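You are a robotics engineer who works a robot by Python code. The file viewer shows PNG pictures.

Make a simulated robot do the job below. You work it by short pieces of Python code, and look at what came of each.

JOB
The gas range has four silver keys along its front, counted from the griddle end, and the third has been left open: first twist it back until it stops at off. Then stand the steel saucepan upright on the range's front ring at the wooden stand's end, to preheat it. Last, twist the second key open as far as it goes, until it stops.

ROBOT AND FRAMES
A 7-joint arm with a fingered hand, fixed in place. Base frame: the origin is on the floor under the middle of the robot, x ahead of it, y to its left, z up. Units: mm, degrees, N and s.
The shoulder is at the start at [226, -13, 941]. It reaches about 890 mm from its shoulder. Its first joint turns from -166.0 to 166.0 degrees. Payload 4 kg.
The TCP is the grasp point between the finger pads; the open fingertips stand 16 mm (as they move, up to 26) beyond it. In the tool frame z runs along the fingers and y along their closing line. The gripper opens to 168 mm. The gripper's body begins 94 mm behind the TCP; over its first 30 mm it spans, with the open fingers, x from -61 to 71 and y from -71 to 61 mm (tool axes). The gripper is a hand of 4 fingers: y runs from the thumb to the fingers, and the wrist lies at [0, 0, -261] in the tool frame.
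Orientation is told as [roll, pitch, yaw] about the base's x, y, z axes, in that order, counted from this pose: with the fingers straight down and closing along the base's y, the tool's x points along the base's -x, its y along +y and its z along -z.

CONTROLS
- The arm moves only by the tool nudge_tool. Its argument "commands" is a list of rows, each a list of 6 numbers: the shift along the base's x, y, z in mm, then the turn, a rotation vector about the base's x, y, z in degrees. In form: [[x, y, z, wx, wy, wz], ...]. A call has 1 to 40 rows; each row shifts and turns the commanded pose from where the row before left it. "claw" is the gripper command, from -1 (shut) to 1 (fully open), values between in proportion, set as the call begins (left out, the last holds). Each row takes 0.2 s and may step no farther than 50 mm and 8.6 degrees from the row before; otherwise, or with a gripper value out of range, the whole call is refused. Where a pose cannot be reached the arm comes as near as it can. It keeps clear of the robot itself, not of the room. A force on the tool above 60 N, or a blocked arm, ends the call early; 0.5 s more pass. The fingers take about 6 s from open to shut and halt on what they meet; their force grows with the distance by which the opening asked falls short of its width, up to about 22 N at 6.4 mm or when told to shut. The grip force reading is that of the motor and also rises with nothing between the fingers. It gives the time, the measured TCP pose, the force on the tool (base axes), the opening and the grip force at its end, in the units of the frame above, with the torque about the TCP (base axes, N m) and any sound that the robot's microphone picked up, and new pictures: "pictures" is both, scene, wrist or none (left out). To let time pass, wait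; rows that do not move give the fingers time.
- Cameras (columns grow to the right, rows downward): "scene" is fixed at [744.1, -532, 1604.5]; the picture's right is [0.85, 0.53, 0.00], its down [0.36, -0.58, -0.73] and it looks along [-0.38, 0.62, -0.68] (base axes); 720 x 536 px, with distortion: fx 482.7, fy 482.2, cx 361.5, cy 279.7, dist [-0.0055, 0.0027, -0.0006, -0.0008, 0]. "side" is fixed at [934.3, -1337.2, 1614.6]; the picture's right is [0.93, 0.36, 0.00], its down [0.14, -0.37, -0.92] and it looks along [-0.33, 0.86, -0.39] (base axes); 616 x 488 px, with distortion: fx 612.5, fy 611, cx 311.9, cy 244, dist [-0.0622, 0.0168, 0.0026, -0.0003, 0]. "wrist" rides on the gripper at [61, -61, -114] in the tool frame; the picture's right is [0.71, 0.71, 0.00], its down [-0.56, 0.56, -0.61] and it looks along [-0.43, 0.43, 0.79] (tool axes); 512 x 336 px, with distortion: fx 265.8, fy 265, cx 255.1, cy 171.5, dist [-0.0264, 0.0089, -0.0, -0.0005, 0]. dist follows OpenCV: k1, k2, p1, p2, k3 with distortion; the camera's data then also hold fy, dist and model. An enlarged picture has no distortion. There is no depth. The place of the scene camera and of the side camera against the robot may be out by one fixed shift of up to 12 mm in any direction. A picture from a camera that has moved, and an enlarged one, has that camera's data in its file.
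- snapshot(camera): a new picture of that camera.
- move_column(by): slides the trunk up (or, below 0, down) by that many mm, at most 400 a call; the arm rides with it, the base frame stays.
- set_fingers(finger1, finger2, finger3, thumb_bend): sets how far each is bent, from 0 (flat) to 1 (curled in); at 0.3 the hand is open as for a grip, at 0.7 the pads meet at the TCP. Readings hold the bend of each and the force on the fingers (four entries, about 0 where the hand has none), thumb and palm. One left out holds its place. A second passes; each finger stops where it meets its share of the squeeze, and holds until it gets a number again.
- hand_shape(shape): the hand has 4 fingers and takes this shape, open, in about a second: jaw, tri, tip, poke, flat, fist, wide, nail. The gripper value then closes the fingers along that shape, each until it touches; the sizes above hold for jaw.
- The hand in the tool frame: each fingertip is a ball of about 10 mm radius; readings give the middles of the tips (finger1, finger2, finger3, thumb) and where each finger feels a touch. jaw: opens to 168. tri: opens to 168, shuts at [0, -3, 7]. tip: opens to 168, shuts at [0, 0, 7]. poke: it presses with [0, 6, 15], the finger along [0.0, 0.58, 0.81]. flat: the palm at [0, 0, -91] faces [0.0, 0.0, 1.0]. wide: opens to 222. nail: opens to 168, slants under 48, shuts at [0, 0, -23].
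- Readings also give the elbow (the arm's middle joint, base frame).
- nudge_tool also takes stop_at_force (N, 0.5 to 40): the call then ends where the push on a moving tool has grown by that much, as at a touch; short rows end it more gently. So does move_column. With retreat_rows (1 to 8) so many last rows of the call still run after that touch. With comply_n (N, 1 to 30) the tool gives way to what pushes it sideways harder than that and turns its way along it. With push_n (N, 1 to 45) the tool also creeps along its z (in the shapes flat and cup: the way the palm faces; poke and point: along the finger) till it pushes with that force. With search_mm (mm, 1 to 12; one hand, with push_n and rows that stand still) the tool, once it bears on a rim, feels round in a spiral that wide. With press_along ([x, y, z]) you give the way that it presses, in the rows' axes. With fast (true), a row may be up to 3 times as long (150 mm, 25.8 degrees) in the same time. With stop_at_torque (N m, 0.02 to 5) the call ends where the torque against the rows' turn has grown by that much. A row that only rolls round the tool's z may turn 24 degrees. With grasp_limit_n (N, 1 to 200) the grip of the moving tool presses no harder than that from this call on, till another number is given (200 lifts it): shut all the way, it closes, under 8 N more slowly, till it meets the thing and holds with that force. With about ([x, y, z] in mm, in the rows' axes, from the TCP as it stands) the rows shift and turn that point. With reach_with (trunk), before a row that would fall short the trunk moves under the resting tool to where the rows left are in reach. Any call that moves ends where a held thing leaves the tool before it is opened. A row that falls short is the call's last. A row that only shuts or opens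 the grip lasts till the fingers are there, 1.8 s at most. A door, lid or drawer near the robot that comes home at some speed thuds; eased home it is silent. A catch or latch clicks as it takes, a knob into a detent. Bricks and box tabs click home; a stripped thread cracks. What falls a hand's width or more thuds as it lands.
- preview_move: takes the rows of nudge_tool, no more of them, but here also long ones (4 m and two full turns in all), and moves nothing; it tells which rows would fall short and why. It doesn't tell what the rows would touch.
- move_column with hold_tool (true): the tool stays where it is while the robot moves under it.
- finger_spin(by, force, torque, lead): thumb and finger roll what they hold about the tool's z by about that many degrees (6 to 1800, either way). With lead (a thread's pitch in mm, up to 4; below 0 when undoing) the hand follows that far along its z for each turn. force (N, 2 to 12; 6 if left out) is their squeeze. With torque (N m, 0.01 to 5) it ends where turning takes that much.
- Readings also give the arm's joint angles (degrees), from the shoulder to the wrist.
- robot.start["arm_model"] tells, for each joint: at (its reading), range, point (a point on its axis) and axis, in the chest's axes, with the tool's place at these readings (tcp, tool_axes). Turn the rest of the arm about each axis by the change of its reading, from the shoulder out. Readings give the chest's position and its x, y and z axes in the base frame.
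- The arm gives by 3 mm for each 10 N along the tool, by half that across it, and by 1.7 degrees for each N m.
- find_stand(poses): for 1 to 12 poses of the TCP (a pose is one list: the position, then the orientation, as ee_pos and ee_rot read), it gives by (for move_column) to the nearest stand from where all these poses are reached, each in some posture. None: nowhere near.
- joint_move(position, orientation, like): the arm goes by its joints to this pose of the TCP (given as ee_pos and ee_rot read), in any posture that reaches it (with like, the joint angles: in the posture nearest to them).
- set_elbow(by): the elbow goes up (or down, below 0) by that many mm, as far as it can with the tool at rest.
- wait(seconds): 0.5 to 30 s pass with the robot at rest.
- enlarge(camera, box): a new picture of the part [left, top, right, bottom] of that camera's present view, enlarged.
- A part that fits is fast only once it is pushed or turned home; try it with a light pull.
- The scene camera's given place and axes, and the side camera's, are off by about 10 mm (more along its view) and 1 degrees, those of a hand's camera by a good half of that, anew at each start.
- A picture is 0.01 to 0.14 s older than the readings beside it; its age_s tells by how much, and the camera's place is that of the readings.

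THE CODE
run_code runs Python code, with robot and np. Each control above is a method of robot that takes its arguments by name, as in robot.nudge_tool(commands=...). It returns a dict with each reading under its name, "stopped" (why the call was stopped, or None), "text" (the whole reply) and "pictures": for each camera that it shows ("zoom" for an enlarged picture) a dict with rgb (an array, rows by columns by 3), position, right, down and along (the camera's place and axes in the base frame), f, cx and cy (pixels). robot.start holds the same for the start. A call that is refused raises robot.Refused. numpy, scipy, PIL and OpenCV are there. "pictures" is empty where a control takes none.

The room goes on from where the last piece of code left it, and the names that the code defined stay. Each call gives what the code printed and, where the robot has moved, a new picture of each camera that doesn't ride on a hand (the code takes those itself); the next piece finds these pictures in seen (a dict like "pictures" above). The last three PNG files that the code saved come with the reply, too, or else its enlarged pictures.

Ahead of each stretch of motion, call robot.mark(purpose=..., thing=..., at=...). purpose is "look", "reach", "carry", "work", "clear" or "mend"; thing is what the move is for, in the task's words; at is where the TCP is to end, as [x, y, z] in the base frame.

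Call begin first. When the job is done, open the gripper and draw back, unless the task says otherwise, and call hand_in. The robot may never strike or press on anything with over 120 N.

Request:
begin()

```text
The code runs in /workdir/runs/start0.
clock: 0.0
ee_pos: [366.2, 36.4, 1150.0]
ee_rot: [0.0, 0.0, 0.0]
force: [0.7, 0.4, 0.2]
wrist_torque: [-0.03, 0.01, 0.02]
opening: 168.1
grip_force: 0.0
shape: jaw
bend: [0.3, 0.3, 0.3, 0.3]
finger forces: [0.0, 0.1, 0.1, 0.0, 0.0, 0.0]
fingertips: [[92.8, 0.6, 6.8], [1.0, 93.0, 7.0], [-93.2, 0.0, 7.3], [-0.1, -93.4, 6.6]]
joint angles: [4.4, -24.0, -30.1, 97.4, 0.0, 112.7, -70.5]
elbow: [134.9, -45.8, 1265.4]
trunk travel left (down, up): [-505.0, 85.0]
chest position: [0.3, 0.7, 1020.5]
chest axes: [[1.0, 0.0, 0.0], [0.0, 1.0, -0.0001], [0.0, 0.0001, 1.0]]
at 0 s; pictures: scene, side
```

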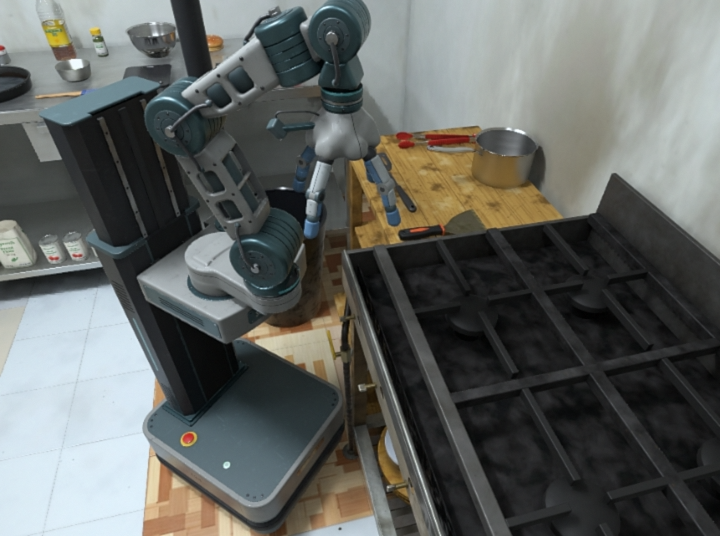

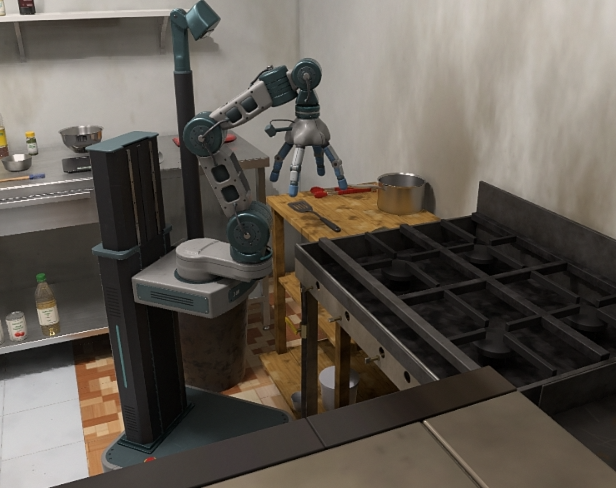

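```python
from PIL import Image
import json
print({k:v for k,v in robot.start.items() if k not in('pictures',)})
def save(p,name,scale=1):
    im=Image.fromarray(p['rgb'])
    if scale!=1: im=im.resize((int(im.width*scale),int(im.height*scale)),Image.LANCZOS)
    im.save(name)
w=robot.snapshot(camera='wrist')
print(w['text'])
p=w['pictures']['wrist']; print({k:v for k,v in p.items() if k!='rgb'})
save(p,'w0.png',2)
z1=robot.enlarge(camera='scene',box=[290,280,470,536])['pictures']['zoom']; save(z1,'z1.png')
z2=robot.enlarge(camera='side',box=[280,240,440,420])['pictures']['zoom']; save(z2,'z2.png')
print({k:v for k,v in z1.items() if k!='rgb'},z1['rgb'].shape)
```

```text
{'stopped': None, 'text': 'clock: 0.0\nee_pos: [366.2, 36.4, 1150.0]\nee_rot: [0.0, 0.0, 0.0]\nforce: [0.7, 0.4, 0.2]\nwrist_torque: [-0.03, 0.01, 0.02]\nopening: 168.1\ngrip_force: 0.0\nshape: jaw\nbend: [0.3, 0.3, 0.3, 0.3]\nfinger forces: [0.0, 0.1, 0.1, 0.0, 0.0, 0.0]\nfingertips: [[92.8, 0.6, 6.8], [1.0, 93.0, 7.0], [-93.2, 0.0, 7.3], [-0.1, -93.4, 6.6]]\njoint angles: [4.4, -24.0, -30.1, 97.4, 0.0, 112.7, -70.5]\nelbow: [134.9, -45.8, 1265.4]\ntrunk travel left (down, up): [-505.0, 85.0]\nchest position: [0.3, 0.7, 1020.5]\nchest axes: [[1.0, 0.0, 0.0], [0.0, 1.0, -0.0001], [0.0, 0.0001, 1.0]]', 'clock': 0.0, 'ee_pos': [366.2, 36.4, 1150.0], 'ee_rot': [0.0, 0.0, 0.0], 'force': [0.7, 0.4, 0.2], 'wrist_torque': [-0.03, 0.01, 0.02], 'opening': 168.1, 'grip_force': 0.0, 'shape': 'jaw', 'bend': [0.3, 0.3, 0.3, 0.3], 'finger forces': [0.0, 0.1, 0.1, 0.0, 0.0, 0.0], 'fingertips': [[92.8, 0.6, 6.8], [1.0, 93.0, 7.0], [-93.2, 0.0, 7.3], [-0.1, -93.4, 6.6]], 'joint angles': [4.4, -24.0, -30.1, 97.4, 0.0, 112.7, -70.5], 'elbow': [134.9, -45.8, 1265.4], 'trunk travel left (down, up)': [-505.0, 85.0], 'chest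 position': [0.3, 0.7, 1020.5], 'chest axes': [[1.0, 0.0, 0.0], [0.0, 1.0, -0.0001], [0.0, 0.0001, 1.0]], 'arm_model': {'at': [4.43, -23.97, -30.07, 97.36, 0.0, 112.7, -70.46], 'range': [[-164.0, 164.0], [-135.0, 135.0], [-84.0, 118.0], [2.0, 147.0], [-84.0, 84.0], [-115.0, 115.0], [-172.0, 172.0]], 'point': [[60.0, 0.0, -159.7], [225.5, -12.9, -79.7], [225.5, -12.9, 0.1], [131.0, -46.4, 245.1], [301.8, 14.2, 359.9], [366.9, 37.3, 388.8], [366.9, 37.3, 318.8]], 'axis': [[0.0, 0.0001, -1.0], [0.0, 0.0001, -1.0], [-0.3345, 0.9424, 0.0001], [-0.3345, 0.9424, 0.0001], [0.3637, 0.1292, -0.9225], [-0.3345, 0.9424, 0.0], [0.0001, 0.0001, -1.0]], 'slides': [False, False, False, False, False, False, False], 'tcp': [366.9, 37.3, 128.0], 'tool_axes': [[-1.0, -0.0001, -0.0001], [-0.0001, 1.0, 0.0001], [0.0001, 0.0001, -1.0]]}}
taken
{'position': array([ 307.1,  -22.3, 1263.2]), 'right': array([-0.7082,  0.7061, -0.0008]), 'down': array([0.5573, 0.5597, 0.6133]), 'along': array([ 0.4335,  0.4338, -0.7899]), 'f': 265.8, 'cx': 255.1, 'cy': 171.5, 'fy': 265.0, 'dist': array([-0.0264,  0.0089, -0.    , -0.0005,  0.    ]), 'model': 'radial', 'age_s': 0.078}
{'position': array([ 744.1, -532. , 1604.5]), 'right': array([0.8508, 0.5255, 0.    ]), 'down': array([ 0.3587, -0.5807, -0.7308]), 'along': array([-0.3841,  0.6218, -0.6825]), 'f': 1014.3, 'cx': 320.7, 'cy': -0.8, 'age_s': 0.102} (540, 720, 3)
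at 0 s; pictures: w0.png, z1.png, z2.png
```

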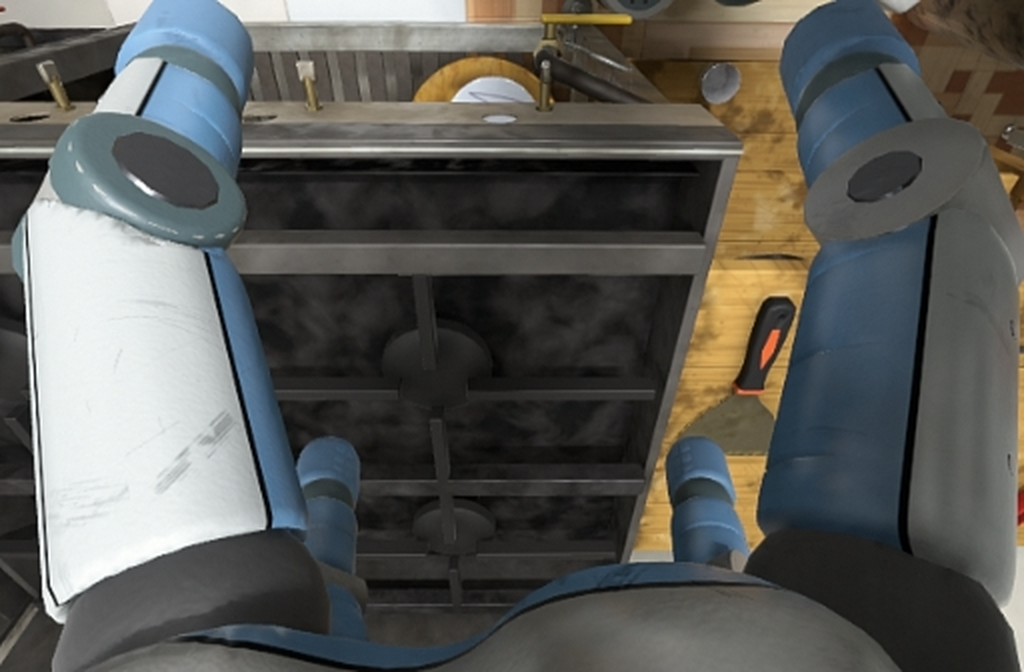

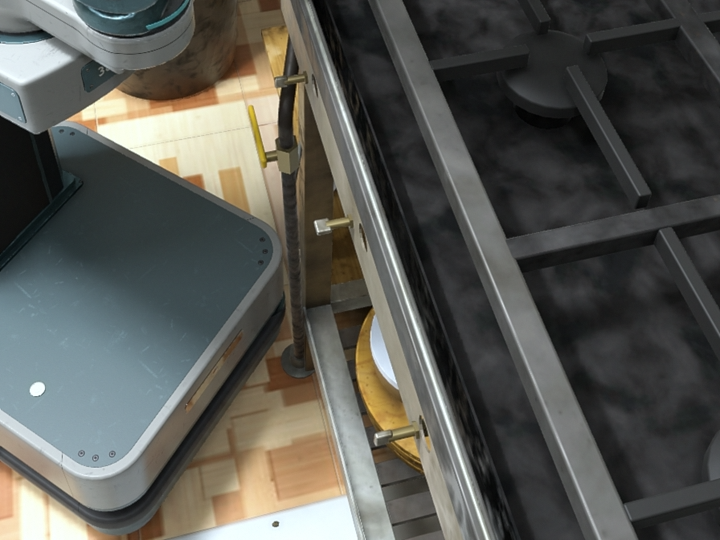

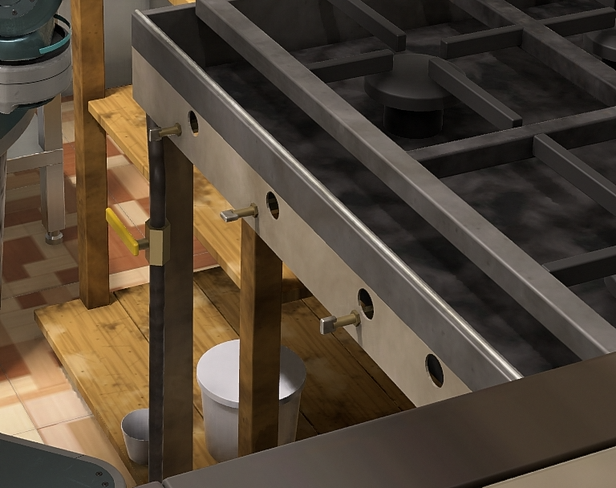

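```python
def zoom(cam,box,name=None,scale=1):
    z=robot.enlarge(camera=cam,box=box)['pictures']['zoom']
    if name: save(z,name,scale)
    return z
za=zoom('side',[300,285,400,385],'za.png',1.5)
zb=zoom('scene',[325,300,425,400],'zb.png',1.3)
zc=zoom('wrist',[0,0,300,110],'zc.png',2)
```

```text
at 0 s; pictures: za.png, zb.png, zc.png
```

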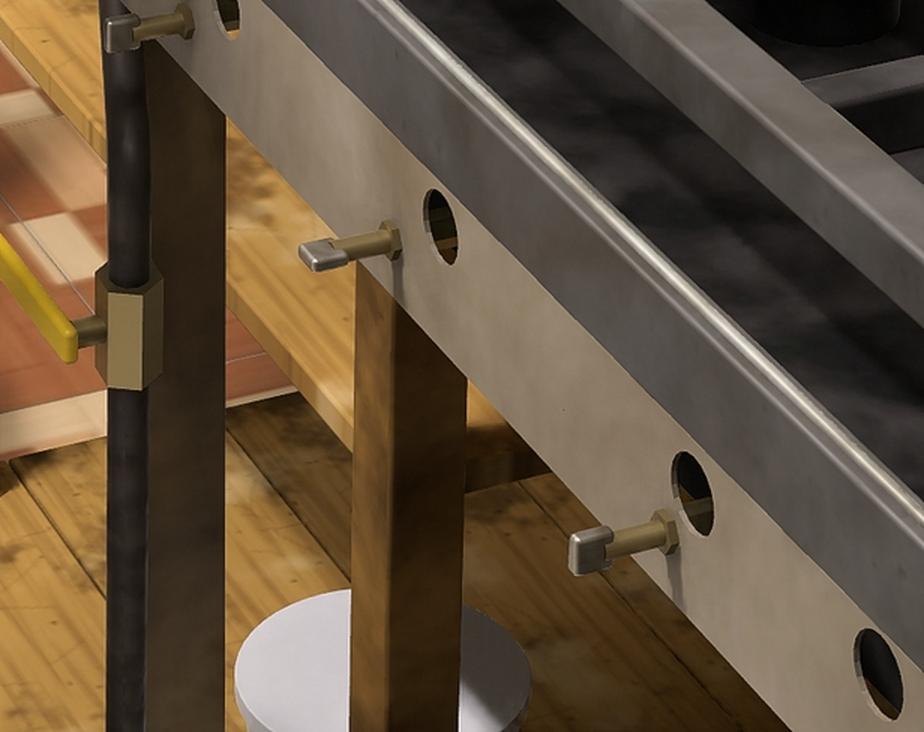

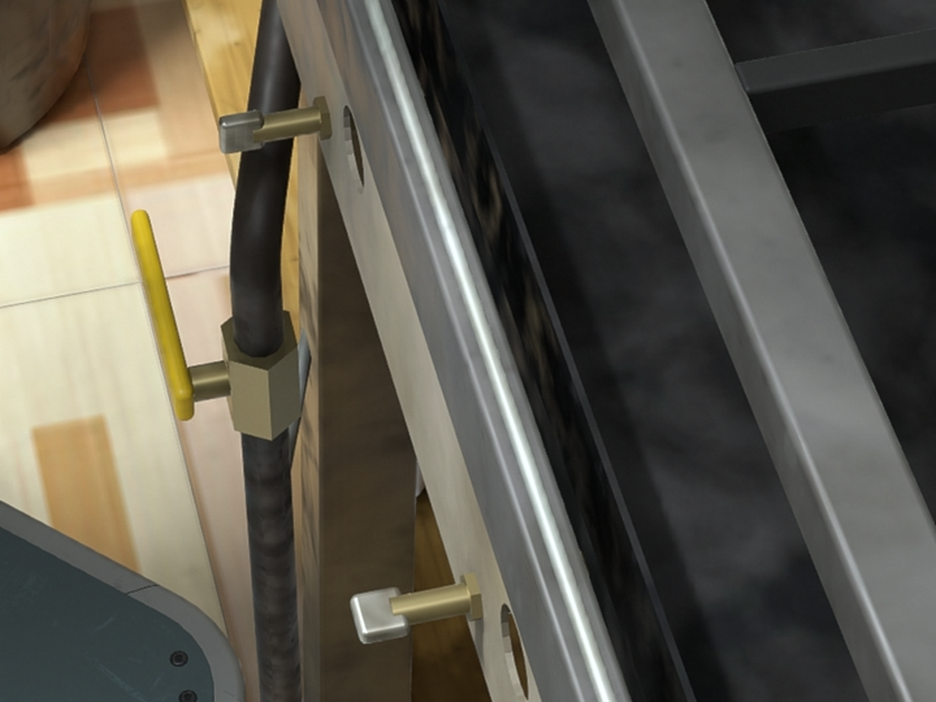

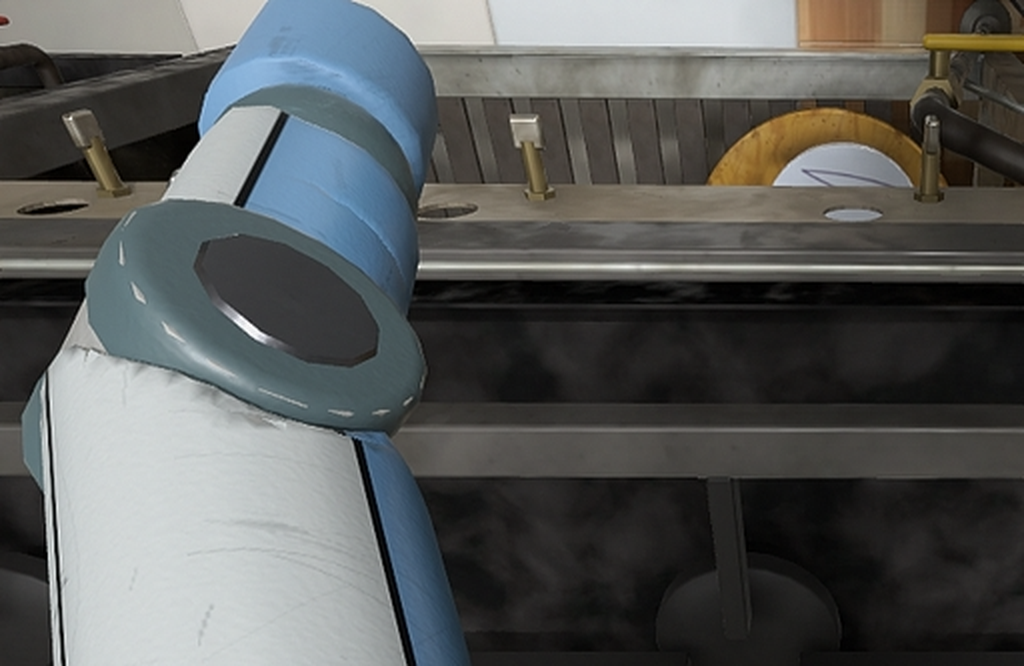

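```python
import cv2
def ray(p,u,v,scale=1):
    u=(u+0.5)/scale-0.5; v=(v+0.5)/scale-0.5
    f=p['f']; fy=p.get('fy',f)
    if 'dist' in p and p['dist'] is not None:
        K=np.array([[f,0,p['cx']],[0,fy,p['cy']],[0,0,1]])
        x,y=cv2.undistortPoints(np.array([[[u,v]]],float),K,np.array(p['dist'],float))[0,0]
    else: x,y=(u-p['cx'])/f,(v-p['cy'])/fy
    d=np.array(p['along'])+x*np.array(p['right'])+y*np.array(p['down'])
    return np.array(p['position'],float),d/np.linalg.norm(d)
def tri(*rays):
    A=np.zeros((3,3));b=np.zeros(3)
    for o,d in rays:
        M=np.eye(3)-np.outer(d,d);A+=M;b+=M@o
    X=np.linalg.solve(A,b)
    return X,[round(float(np.linalg.norm(np.cross(X-o,d))),1) for o,d in rays]
def proj(p,X,scale=1):
    r=np.array(X)-p['position']; z=r@p['along']; x=r@p['right']/z; y=r@p['down']/z
    if 'dist' in p and p['dist'] is not None:
        k1,k2,p1,p2,k3=p['dist']; r2=x*x+y*y; g=1+k1*r2+k2*r2*r2+k3*r2**3
        x,y=x*g+2*p1*x*y+p2*(r2+2*x*x), y*g+p1*(r2+2*y*y)+2*p2*x*y
    return np.array([(p['f']*x+p['cx']+.5)*scale-.5,(p.get('fy',p['f'])*y+p['cy']+.5)*scale-.5])
def onz(r,z): o,d=r; return o+d*(z-o[2])/d[2]
np.set_printoptions(precision=1,suppress=True)
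K={}
for n,a,b,c in [('k4',(120,36),(240,132),(932,133)),('k3',(322,255),(378,614),(525,130)),('k4base',(186,21),(323,118),(928,197)),('k3base',(392,241),(474,597),(540,193))]:
    ra,rb,rc=ray(za,*a,1.5),ray(zb,*b,1.3),ray(zc,*c,2)
    print(n,tri(ra,rb,rc),tri(rb,rc),tri(ra,rc),tri(ra,rb))
ra,rb,rc=ray(za,590,550,1.5),ray(z1,383,438),ray(zc,82,128,2)
print('k2',tri(ra,rb,rc),tri(rb,rc),tri(ra,rc))
ra,rb,rc=ray(za,667,532,1.5),ray(z1,417,430),ray(zc,115,190,2)
print('k2b',tri(ra,rb,rc),tri(rb,rc),tri(ra,rc))
zp1=zoom('scene',[440,105,560,205],'zp1.png',1.3)
zp2=zoom('side',[350,150,450,230],'zp2.png',1.5)
zp3=zoom('scene',[340,100,600,270],'zp3.png',1.5)
```

```text
k4 (array([350.7,  52.4, 830.4]), [18.1, 13.5, 5.4]) (array([342. ,  49.1, 831.6]), [4.6, 4.6]) (array([355.7,  58.9, 825.6]), [11.2, 11.2]) (array([364.8,  30.3, 849.9]), [14.5, 14.5])
k3 (array([477.5, -74. , 828.2]), [17.7, 12.7, 5.6]) (array([468.7, -76.8, 828.1]), [3.8, 3.8]) (array([483.3, -69.7, 825.2]), [11.2, 11.2]) (array([487. , -89. , 844.9]), [14.1, 14.1])
k4base (array([369.9,  70.7, 831.1]), [18.7, 13.9, 5.5]) (array([361. ,  66.8, 832.9]), [4.7, 4.7]) (array([375.3,  77.7, 825.9]), [11.5, 11.5]) (array([384.2,  47.1, 851.5]), [14.9, 14.9])
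k3base (array([496.4, -54.8, 826.8]), [18.0, 12.6, 5.9]) (array([487.4, -57.8, 826.9]), [3.5, 3.5]) (array([502.4, -50.5, 823.7]), [11.5, 11.5]) (array([505.6, -70.1, 843.7]), [14.2, 14.2])
k2 (array([ 616.5, -213. ,  826.8]), [16.3, 11.3, 5.6]) (array([ 608.3, -215.3,  825.4]), [3.1, 3.1]) (array([ 622.3, -210.2,  825.1]), [10.6, 10.6])
k2b (array([ 635.5, -193.8,  825.6]), [16.8, 10.9, 6.4]) (array([ 626.9, -196.2,  824.3]), [2.3, 2.3]) (array([ 641.4, -191.4,  823.8]), [11.2, 11.2])
at 0 s; pictures: zp1.png, zp2.png, zp3.png
```

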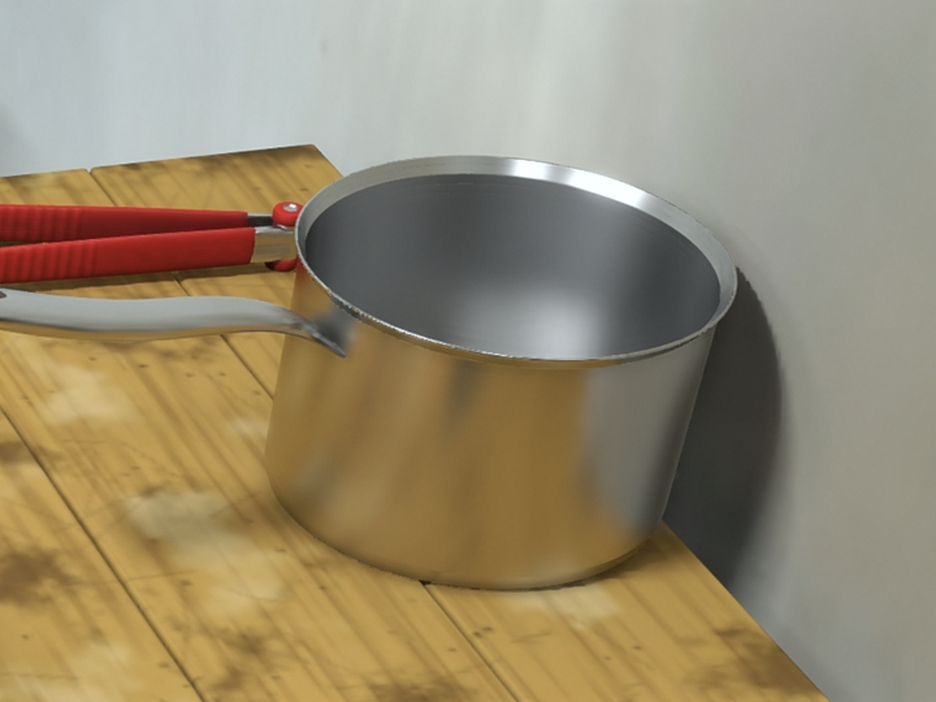

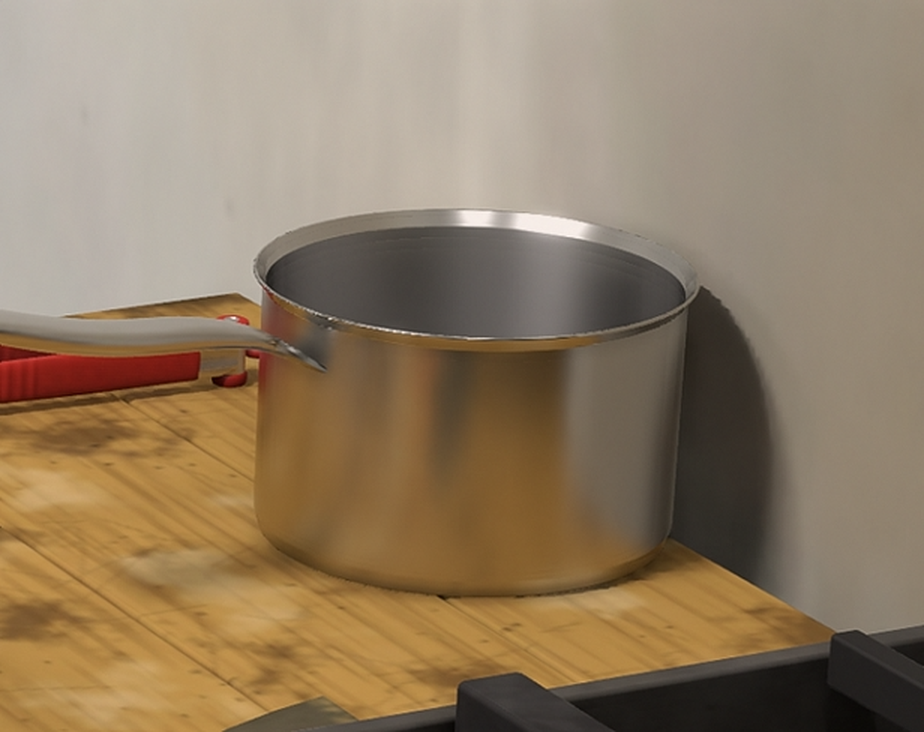

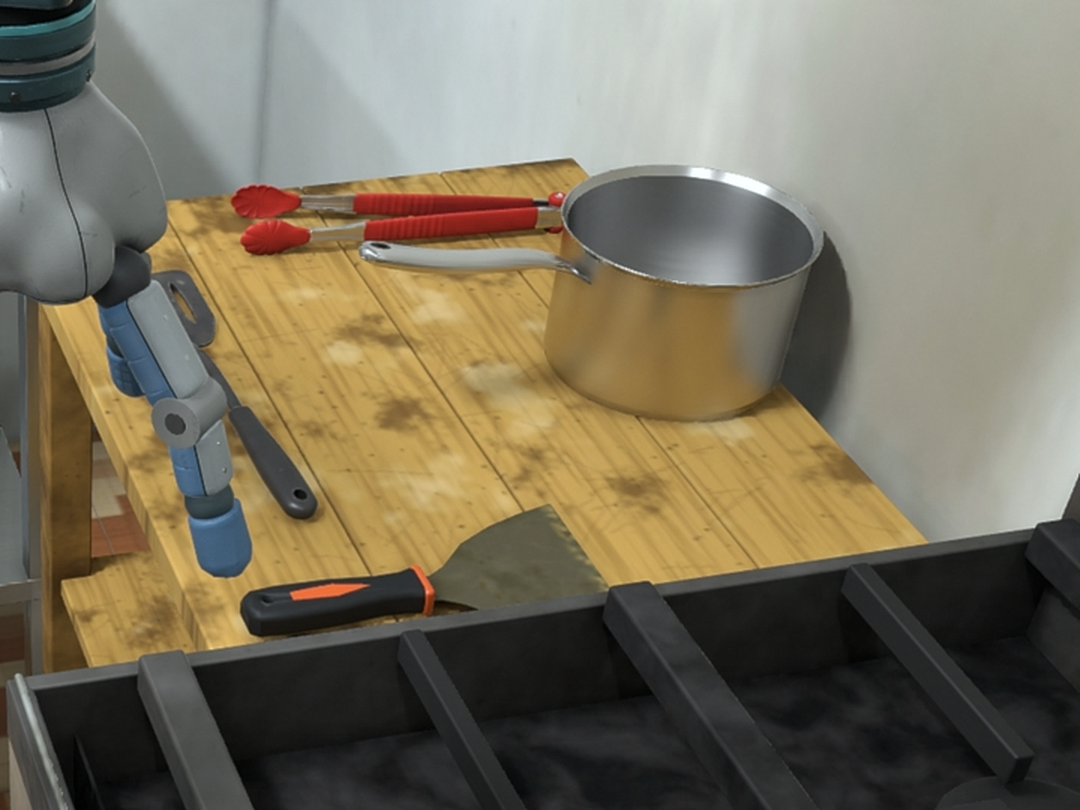

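```python
S0=robot.snapshot(camera='scene')['pictures']['scene']; D0=robot.snapshot(camera='side')['pictures']['side']; W0=p
zh1=zoom('scene',[260,110,440,245],'zh1.png',1.5)
zh2=zoom('side',[255,110,365,200],'zh2.png',1.5)
zw2=zoom('wrist',[180,20,420,300],'zw2.png',2)
from scipy.spatial.transform import Rotation as Rot
R0=np.diag([-1.,1,-1])
def Rof(rot): return Rot.from_euler('xyz',rot,degrees=True).as_matrix()@R0
def rotof(R): return Rot.from_matrix(R@R0.T).as_euler('xyz',degrees=True)
def tips(r): return np.array(r['ee_pos'])+np.array(r['fingertips'])@Rof(r['ee_rot']).T
for t in tips(robot.start): print(t,proj(zh1,t,1.5),proj(zh2,t,1.5),proj(W0,t,2))
```

```text
[ 273.4   37.  1143.2] [263.  466.3] [104.  570.9] [836.1  51.7]
[ 365.2  129.4 1143. ] [692.1 412.1] [474.7 523.7] [698.6 467.1]
[ 459.4   36.4 1142.7] [818.5 666.3] [650.3 637.8] [322.6 467.4]
[ 366.3  -57.  1143.4] [333.4 733.5] [252.2 691.2] [180.1  46. ]
at 0 s; pictures: zh1.png, zh2.png, zw2.png
```

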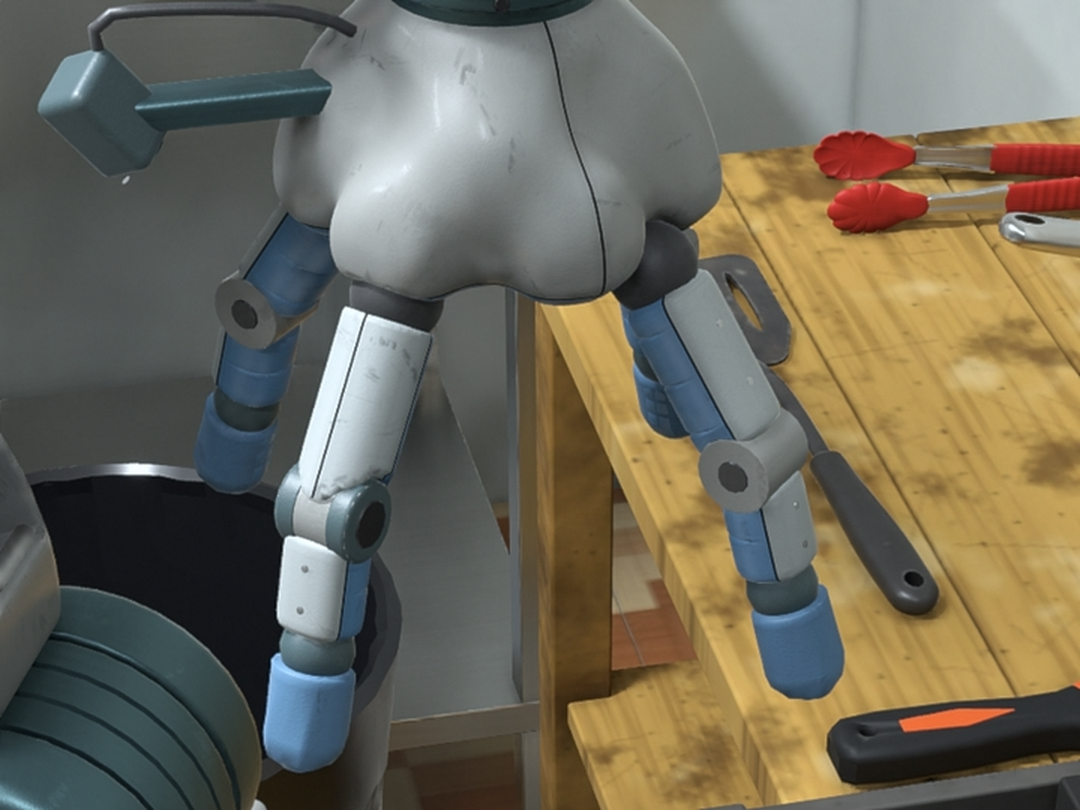

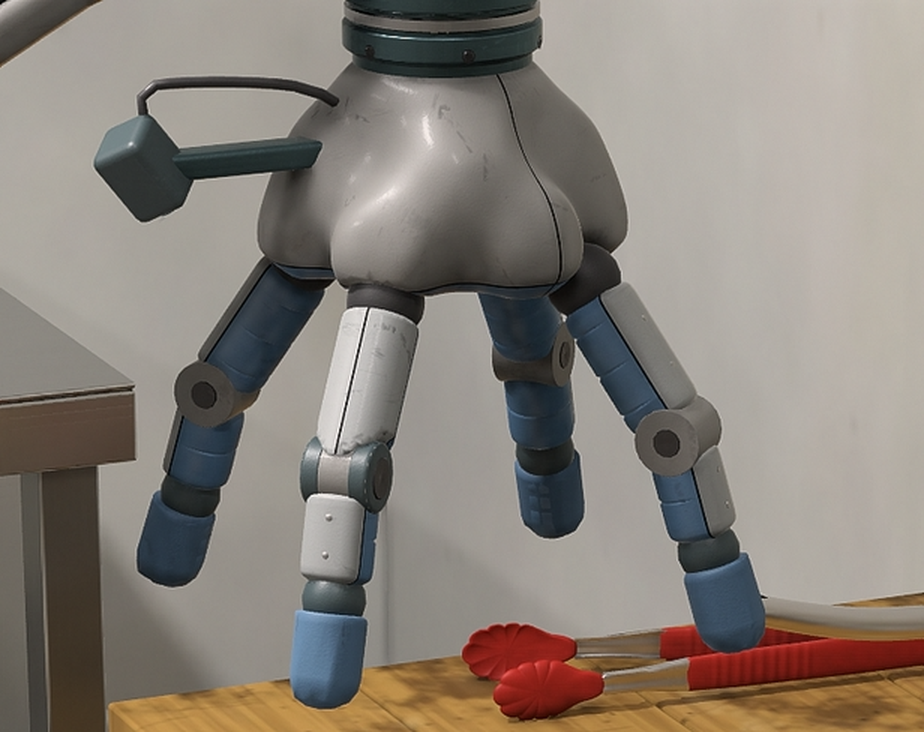

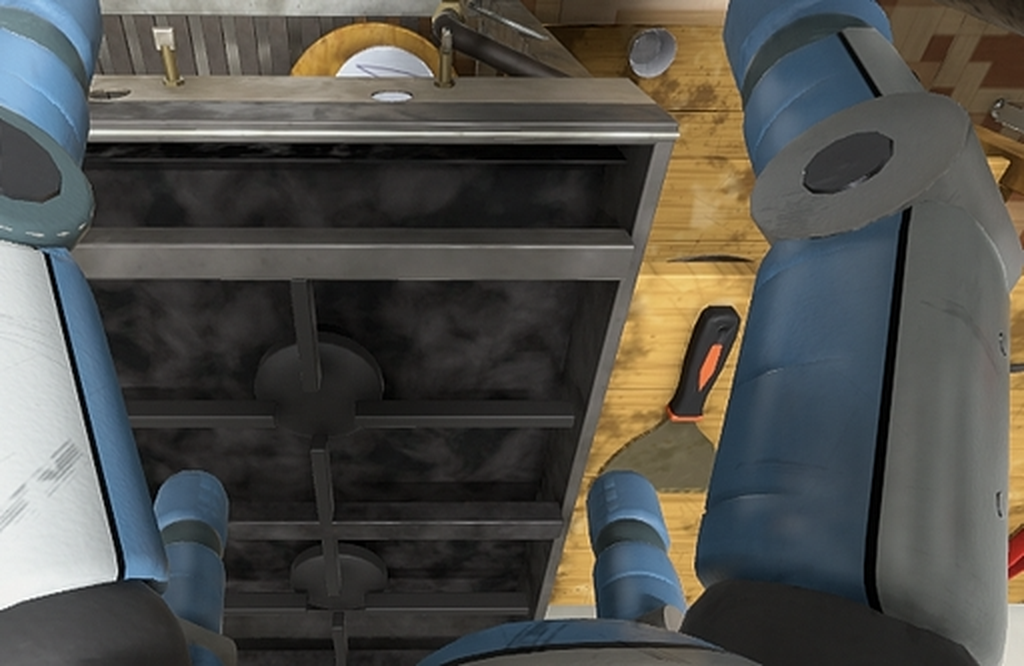

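```python
zg1=zoom('scene',[330,195,590,390],'zg1.png',1.6)
zg2=zoom('side',[285,195,465,335],'zg2.png',1.8)
zg3=zoom('side',[255,150,435,260],'zg3.png',1.8)
```

```text
at 0 s; pictures: zg1.png, zg2.png, zg3.png
```

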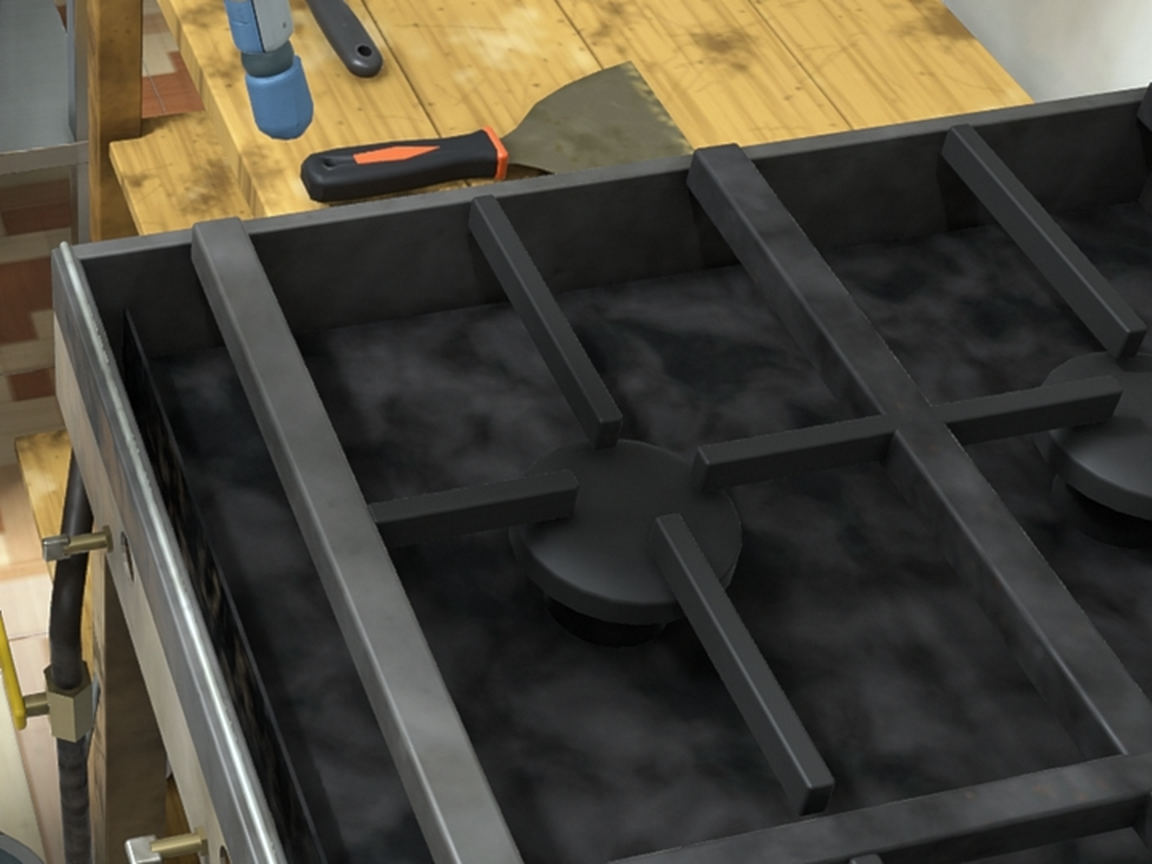

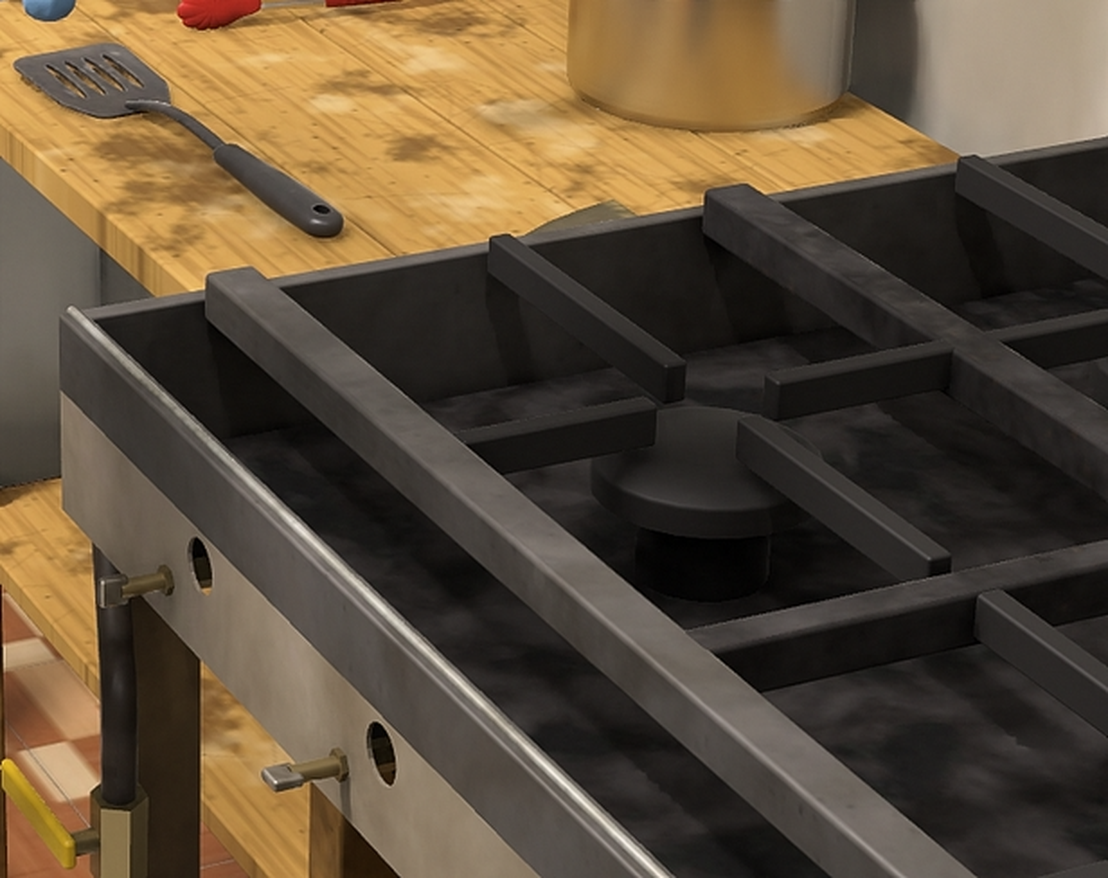

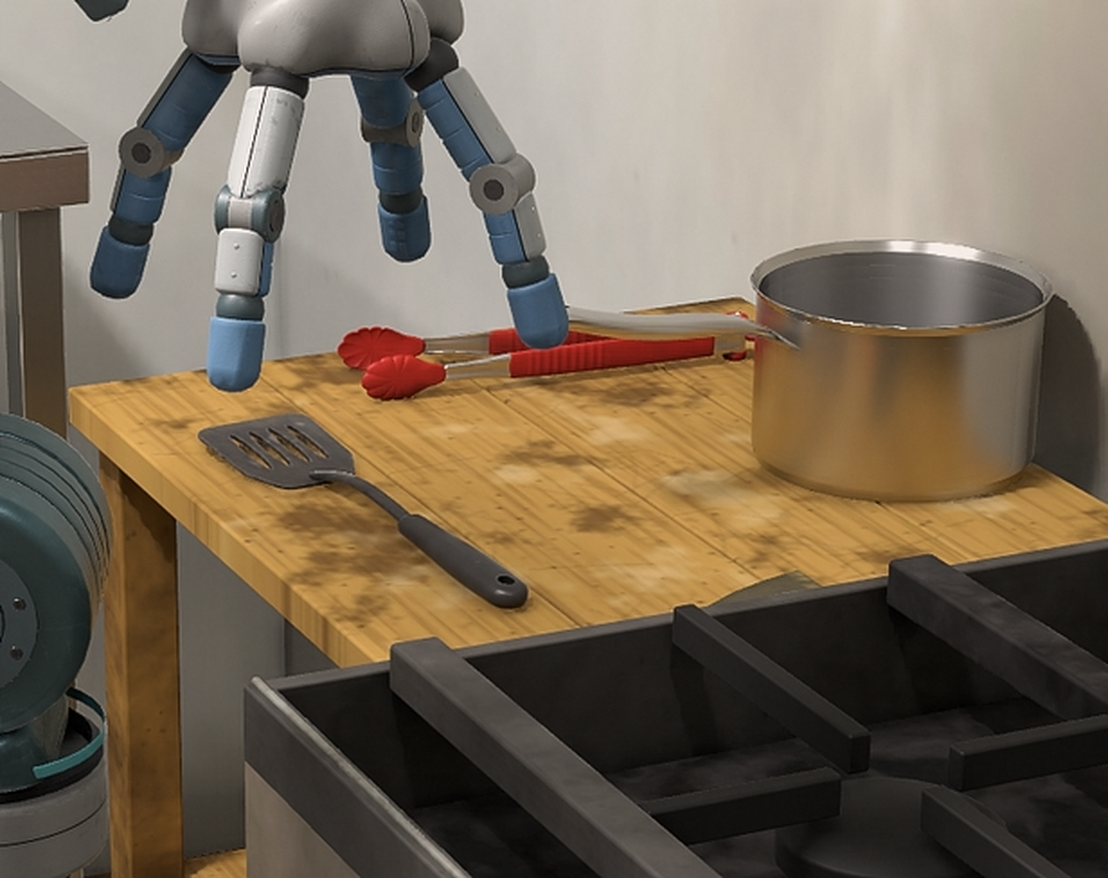

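```python
from scipy.optimize import least_squares
OBS=[] # (name, cam, pic, u,v, scale)
def add(n,*a):
    for cam,pic,uv,s in a: OBS.append((n,cam,pic,uv[0],uv[1],s))
for n,a,b,c in [('k4',(120,36),(240,132),(932,133)),('k3',(322,255),(378,614),(525,130)),('k4b',(186,21),(323,118),(928,197)),('k3b',(392,241),(474,597),(540,193))]:
    add(n,('side',za,a,1.5),('scene',zb,b,1.3),('wrist',zc,c,2))
add('k2',('side',za,(590,550),1.5),('scene',z1,(383,438),1),('wrist',zc,(82,128),2))
add('k2b',('side',za,(667,532),1.5),('scene',z1,(417,430),1),('wrist',zc,(115,190),2))
for n,a,b,c in [('rail',(66,244),(71,309),(678,131)),('fb1',(194,224),(208,274),(633,247)),('fb2',(240,218),(252,266),(628,277)),('mb1',(694,150),(706,190),(562,521)),('mb2',(738,143),(747,184),(559,538)),('fo',(484,198),(501,236),(573,421)),('fiS',(611,424),(677,365),(356,421)),('fiG',(668,516),(748,419),(274,421)),('fiF',(574,480),(650,402),(311,389)),('fiB',(702,453),(772,379),(318,450))]:
    add(n,('scene',zg1,a,1.6),('side',zg2,b,1.8),('wrist',zw2,c,2))
add('turner',('scene',zg1,(365,52),1.6),('side',zg2,(321,209),1.8))
for n,a,b in [('tong',(289,208),(235,318)),('tcorner',(314,144),(238,293)),('hroot',(345,356),(326,371))]:
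    add(n,('scene',zp1,a,1.3),('side',zp2,b,1.5))
FIX={}
T=tips(robot.start)
for i,(a,b,c) in enumerate([((230,460),(171,553),None),((668,408),(552,507),(699,467)),((803,660),(730,618),(328,467)),((305,733),(326,675),None)]):
    FIX['tip%d'%i]=T[i]; add('tip%d'%i,('scene',zh1,a,1.5),('side',zh2,b,1.5))
    if c: add('tip%d'%i,('wrist',W0,c,2))
CAL={c:np.zeros(6) for c in('scene','side','wrist')}
def cor(pic,cam,x=None):
    x=CAL[cam] if x is None else x
    B=np.array([pic['right'],pic['down'],pic['along']],float).T
    B2=B@Rot.from_rotvec(np.radians(x[3:])).as_matrix()
    q=dict(pic); q['position']=np.array(pic['position'])+B@x[:3]; q['right'],q['down'],q['along']=B2.T
    return q
def BA():
    names=sorted({o[0] for o in OBS if o[0] not in FIX}); cams=list(CAL)
    X0=[tri(*[ray(cor(o[2],o[1]),o[3],o[4],o[5]) for o in OBS if o[0]==n])[0] for n in names]
    pre=[]
    for n,cam,pic,u,v,s in OBS:
        o,d=ray(pic,u,v,s);B=np.array([pic['right'],pic['down'],pic['along']],float).T; pre.append((n,cams.index(cam),o,B,np.linalg.solve(B,d)))
    def res(x):
        C=x[:18].reshape(3,6);P=dict(zip(names,x[18:].reshape(-1,3)));P.update(FIX);r=[]
        Rs=Rot.from_rotvec(np.radians(C[:,3:])).as_matrix()
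        for n,ci,o,B,dc in pre:
            e=np.cross(P[n]-o-B@C[ci,:3],B@Rs[ci]@dc); r+=list(e/(1.2 if n in FIX else 0.7))
        r+=list((C/np.array([[9,9,12,.8,.8,.8],[9,9,12,.8,.8,.8],[4,4,5,.5,.5,.5]])).ravel())
        return np.array(r)
    s=least_squares(res,np.r_[np.concatenate([CAL[c] for c in cams]),np.ravel(X0)],loss='soft_l1',f_scale=2)
    for i,c in enumerate(cams): CAL[c]=s.x[6*i:6*i+6]
    P=dict(zip(names,s.x[18:].reshape(-1,3)))
    return P,s
P,s=BA()
for c in CAL: print(c,np.round(CAL[c],2).tolist())
nn=np.array([1,1,0])/2**.5; tt=np.array([1,-1,0])/2**.5
for n in P: print(n,P[n],'n,t=',round(P[n]@nn,1),round(P[n]@tt,1),tri(*[ray(cor(o[2],o[1]),o[3],o[4],o[5]) for o in OBS if o[0]==n])[1])
```

```text
scene [0.84, -4.34, 12.51, -0.28, 0.35, 0.23]
side [-8.24, 1.59, 20.5, -0.07, -0.58, 0.15]
wrist [-1.68, 0.29, -2.79, 0.06, 0.33, 0.12]
fb1 [331.9 202.3 920.7] n,t= 377.7 91.6 [0.4, 0.4, 0.7]
fb2 [347.  220.7 918.8] n,t= 401.4 89.3 [0.7, 0.6, 0.6]
fiB [606.6 181.7 919.5] n,t= 557.4 300.5 [0.6, 0.6, 0.3]
fiF [563.1 137.6 918.9] n,t= 495.5 300.9 [0.5, 0.5, 0.6]
fiG [606.9 137.9 918.8] n,t= 526.7 331.6 [0.6, 0.6, 0.2]
fiS [563.6 182.1 917.9] n,t= 527.3 269.7 [1.3, 0.7, 0.6]
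fo [445.9 299.9 918.6] n,t= 527.4 103.2 [0.3, 0.3, 0.1]
hroot [386.7 726.2 910.5] n,t= 786.9 -240.1 [0.2, 0.2]
k2 [ 607.4 -212.5  828.1] n,t= 279.2 579.8 [0.1, 0.2, 0.1]
k2b [ 626.1 -193.6  827.1] n,t= 305.9 579.6 [0.4, 0.4, 0.7]
k3 [470.  -74.8 828. ] n,t= 279.5 385.2 [0.3, 0.5, 0.2]
k3b [488.7 -55.8 826.8] n,t= 306.1 385.0 [0.2, 0.2, 0.0]
k4 [343.   53.  826.4] n,t= 280.0 205.1 [0.5, 0.5, 0.7]
k4b [362.3  71.  827.4] n,t= 306.4 206.0 [0.2, 0.8, 0.8]
mb1 [523.6 392.7 919.3] n,t= 647.9 92.5 [0.1, 0.3, 0.2]
mb2 [540.5 411.8 918.2] n,t= 673.4 91.0 [0.3, 0.4, 0.1]
rail [276.1 167.2 907.9] n,t= 313.5 77.0 [1.3, 0.0, 1.3]
tcorner [ 251.  1079.2  823.9] n,t= 940.6 -585.7 [0.1, 0.1]
tong [287.4 941.4 857.2] n,t= 868.9 -462.5 [0.9, 0.9]
turner [288.9 487.2 840.8] n,t= 548.8 -140.3 [0.6, 0.6]
at 0 s; pictures: none, as the robot has not moved
```

```python
def cray(pic,cam,u,v,s=1): return ray(cor(pic,cam),u,v,s)
r1=[cray(zp1,'scene',*q,1.3) for q in [(296,232),(340,177),(470,155),(600,175),(700,225),(737,280),(700,335),(560,363),(430,341),(340,300)]]
r2=[cray(zp2,'side',*q,1.5) for q in [(253,268),(300,229),(470,208),(620,231),(699,282),(640,325),(480,340),(330,320)]]
f=lambda x:[np.linalg.norm(onz(r,x[2])[:2]-x[:2])-x[3] for r in r1+r2]
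s=least_squares(f,[420,780,930,90]);print(s.x,s.fun)
rim=s.x
b1=[cray(zp1,'scene',*q,1.3) for q in [(330,547),(420,581),(500,589),(580,579)]]+[cray(zp2,'side',*q,1.5) for q in [(330,576),(440,595),(520,595),(600,582)]]
s=least_squares(lambda x:[np.linalg.norm(onz(r,x[0])[:2]-rim[:2])-x[1] for r in b1],[825,80]);print(s.x,s.fun)
zq1=zoom('scene',[415,125,495,175],'zq1.png',1.5)
zq2=zoom('side',[335,175,395,215],'zq2.png',1.5)
zq3=zoom('side',[322,300,362,332],'zq3.png',1.5)
```

```text
[427.6 799.  934.6  89.2] [-0.9  1.3  0.3 -0.9 -1.5  0.3  1.2  1.  -1.5 -1.3  0.2 -0.1  1.8 -1.4
  0.2  0.5 -0.2  0.8]
[825.4  81.9] [ 0.2  0.4 -0.3 -0.3  1.4  0.1 -0.6 -0.9]
at 0 s; pictures: zq1.png, zq2.png, zq3.png
```

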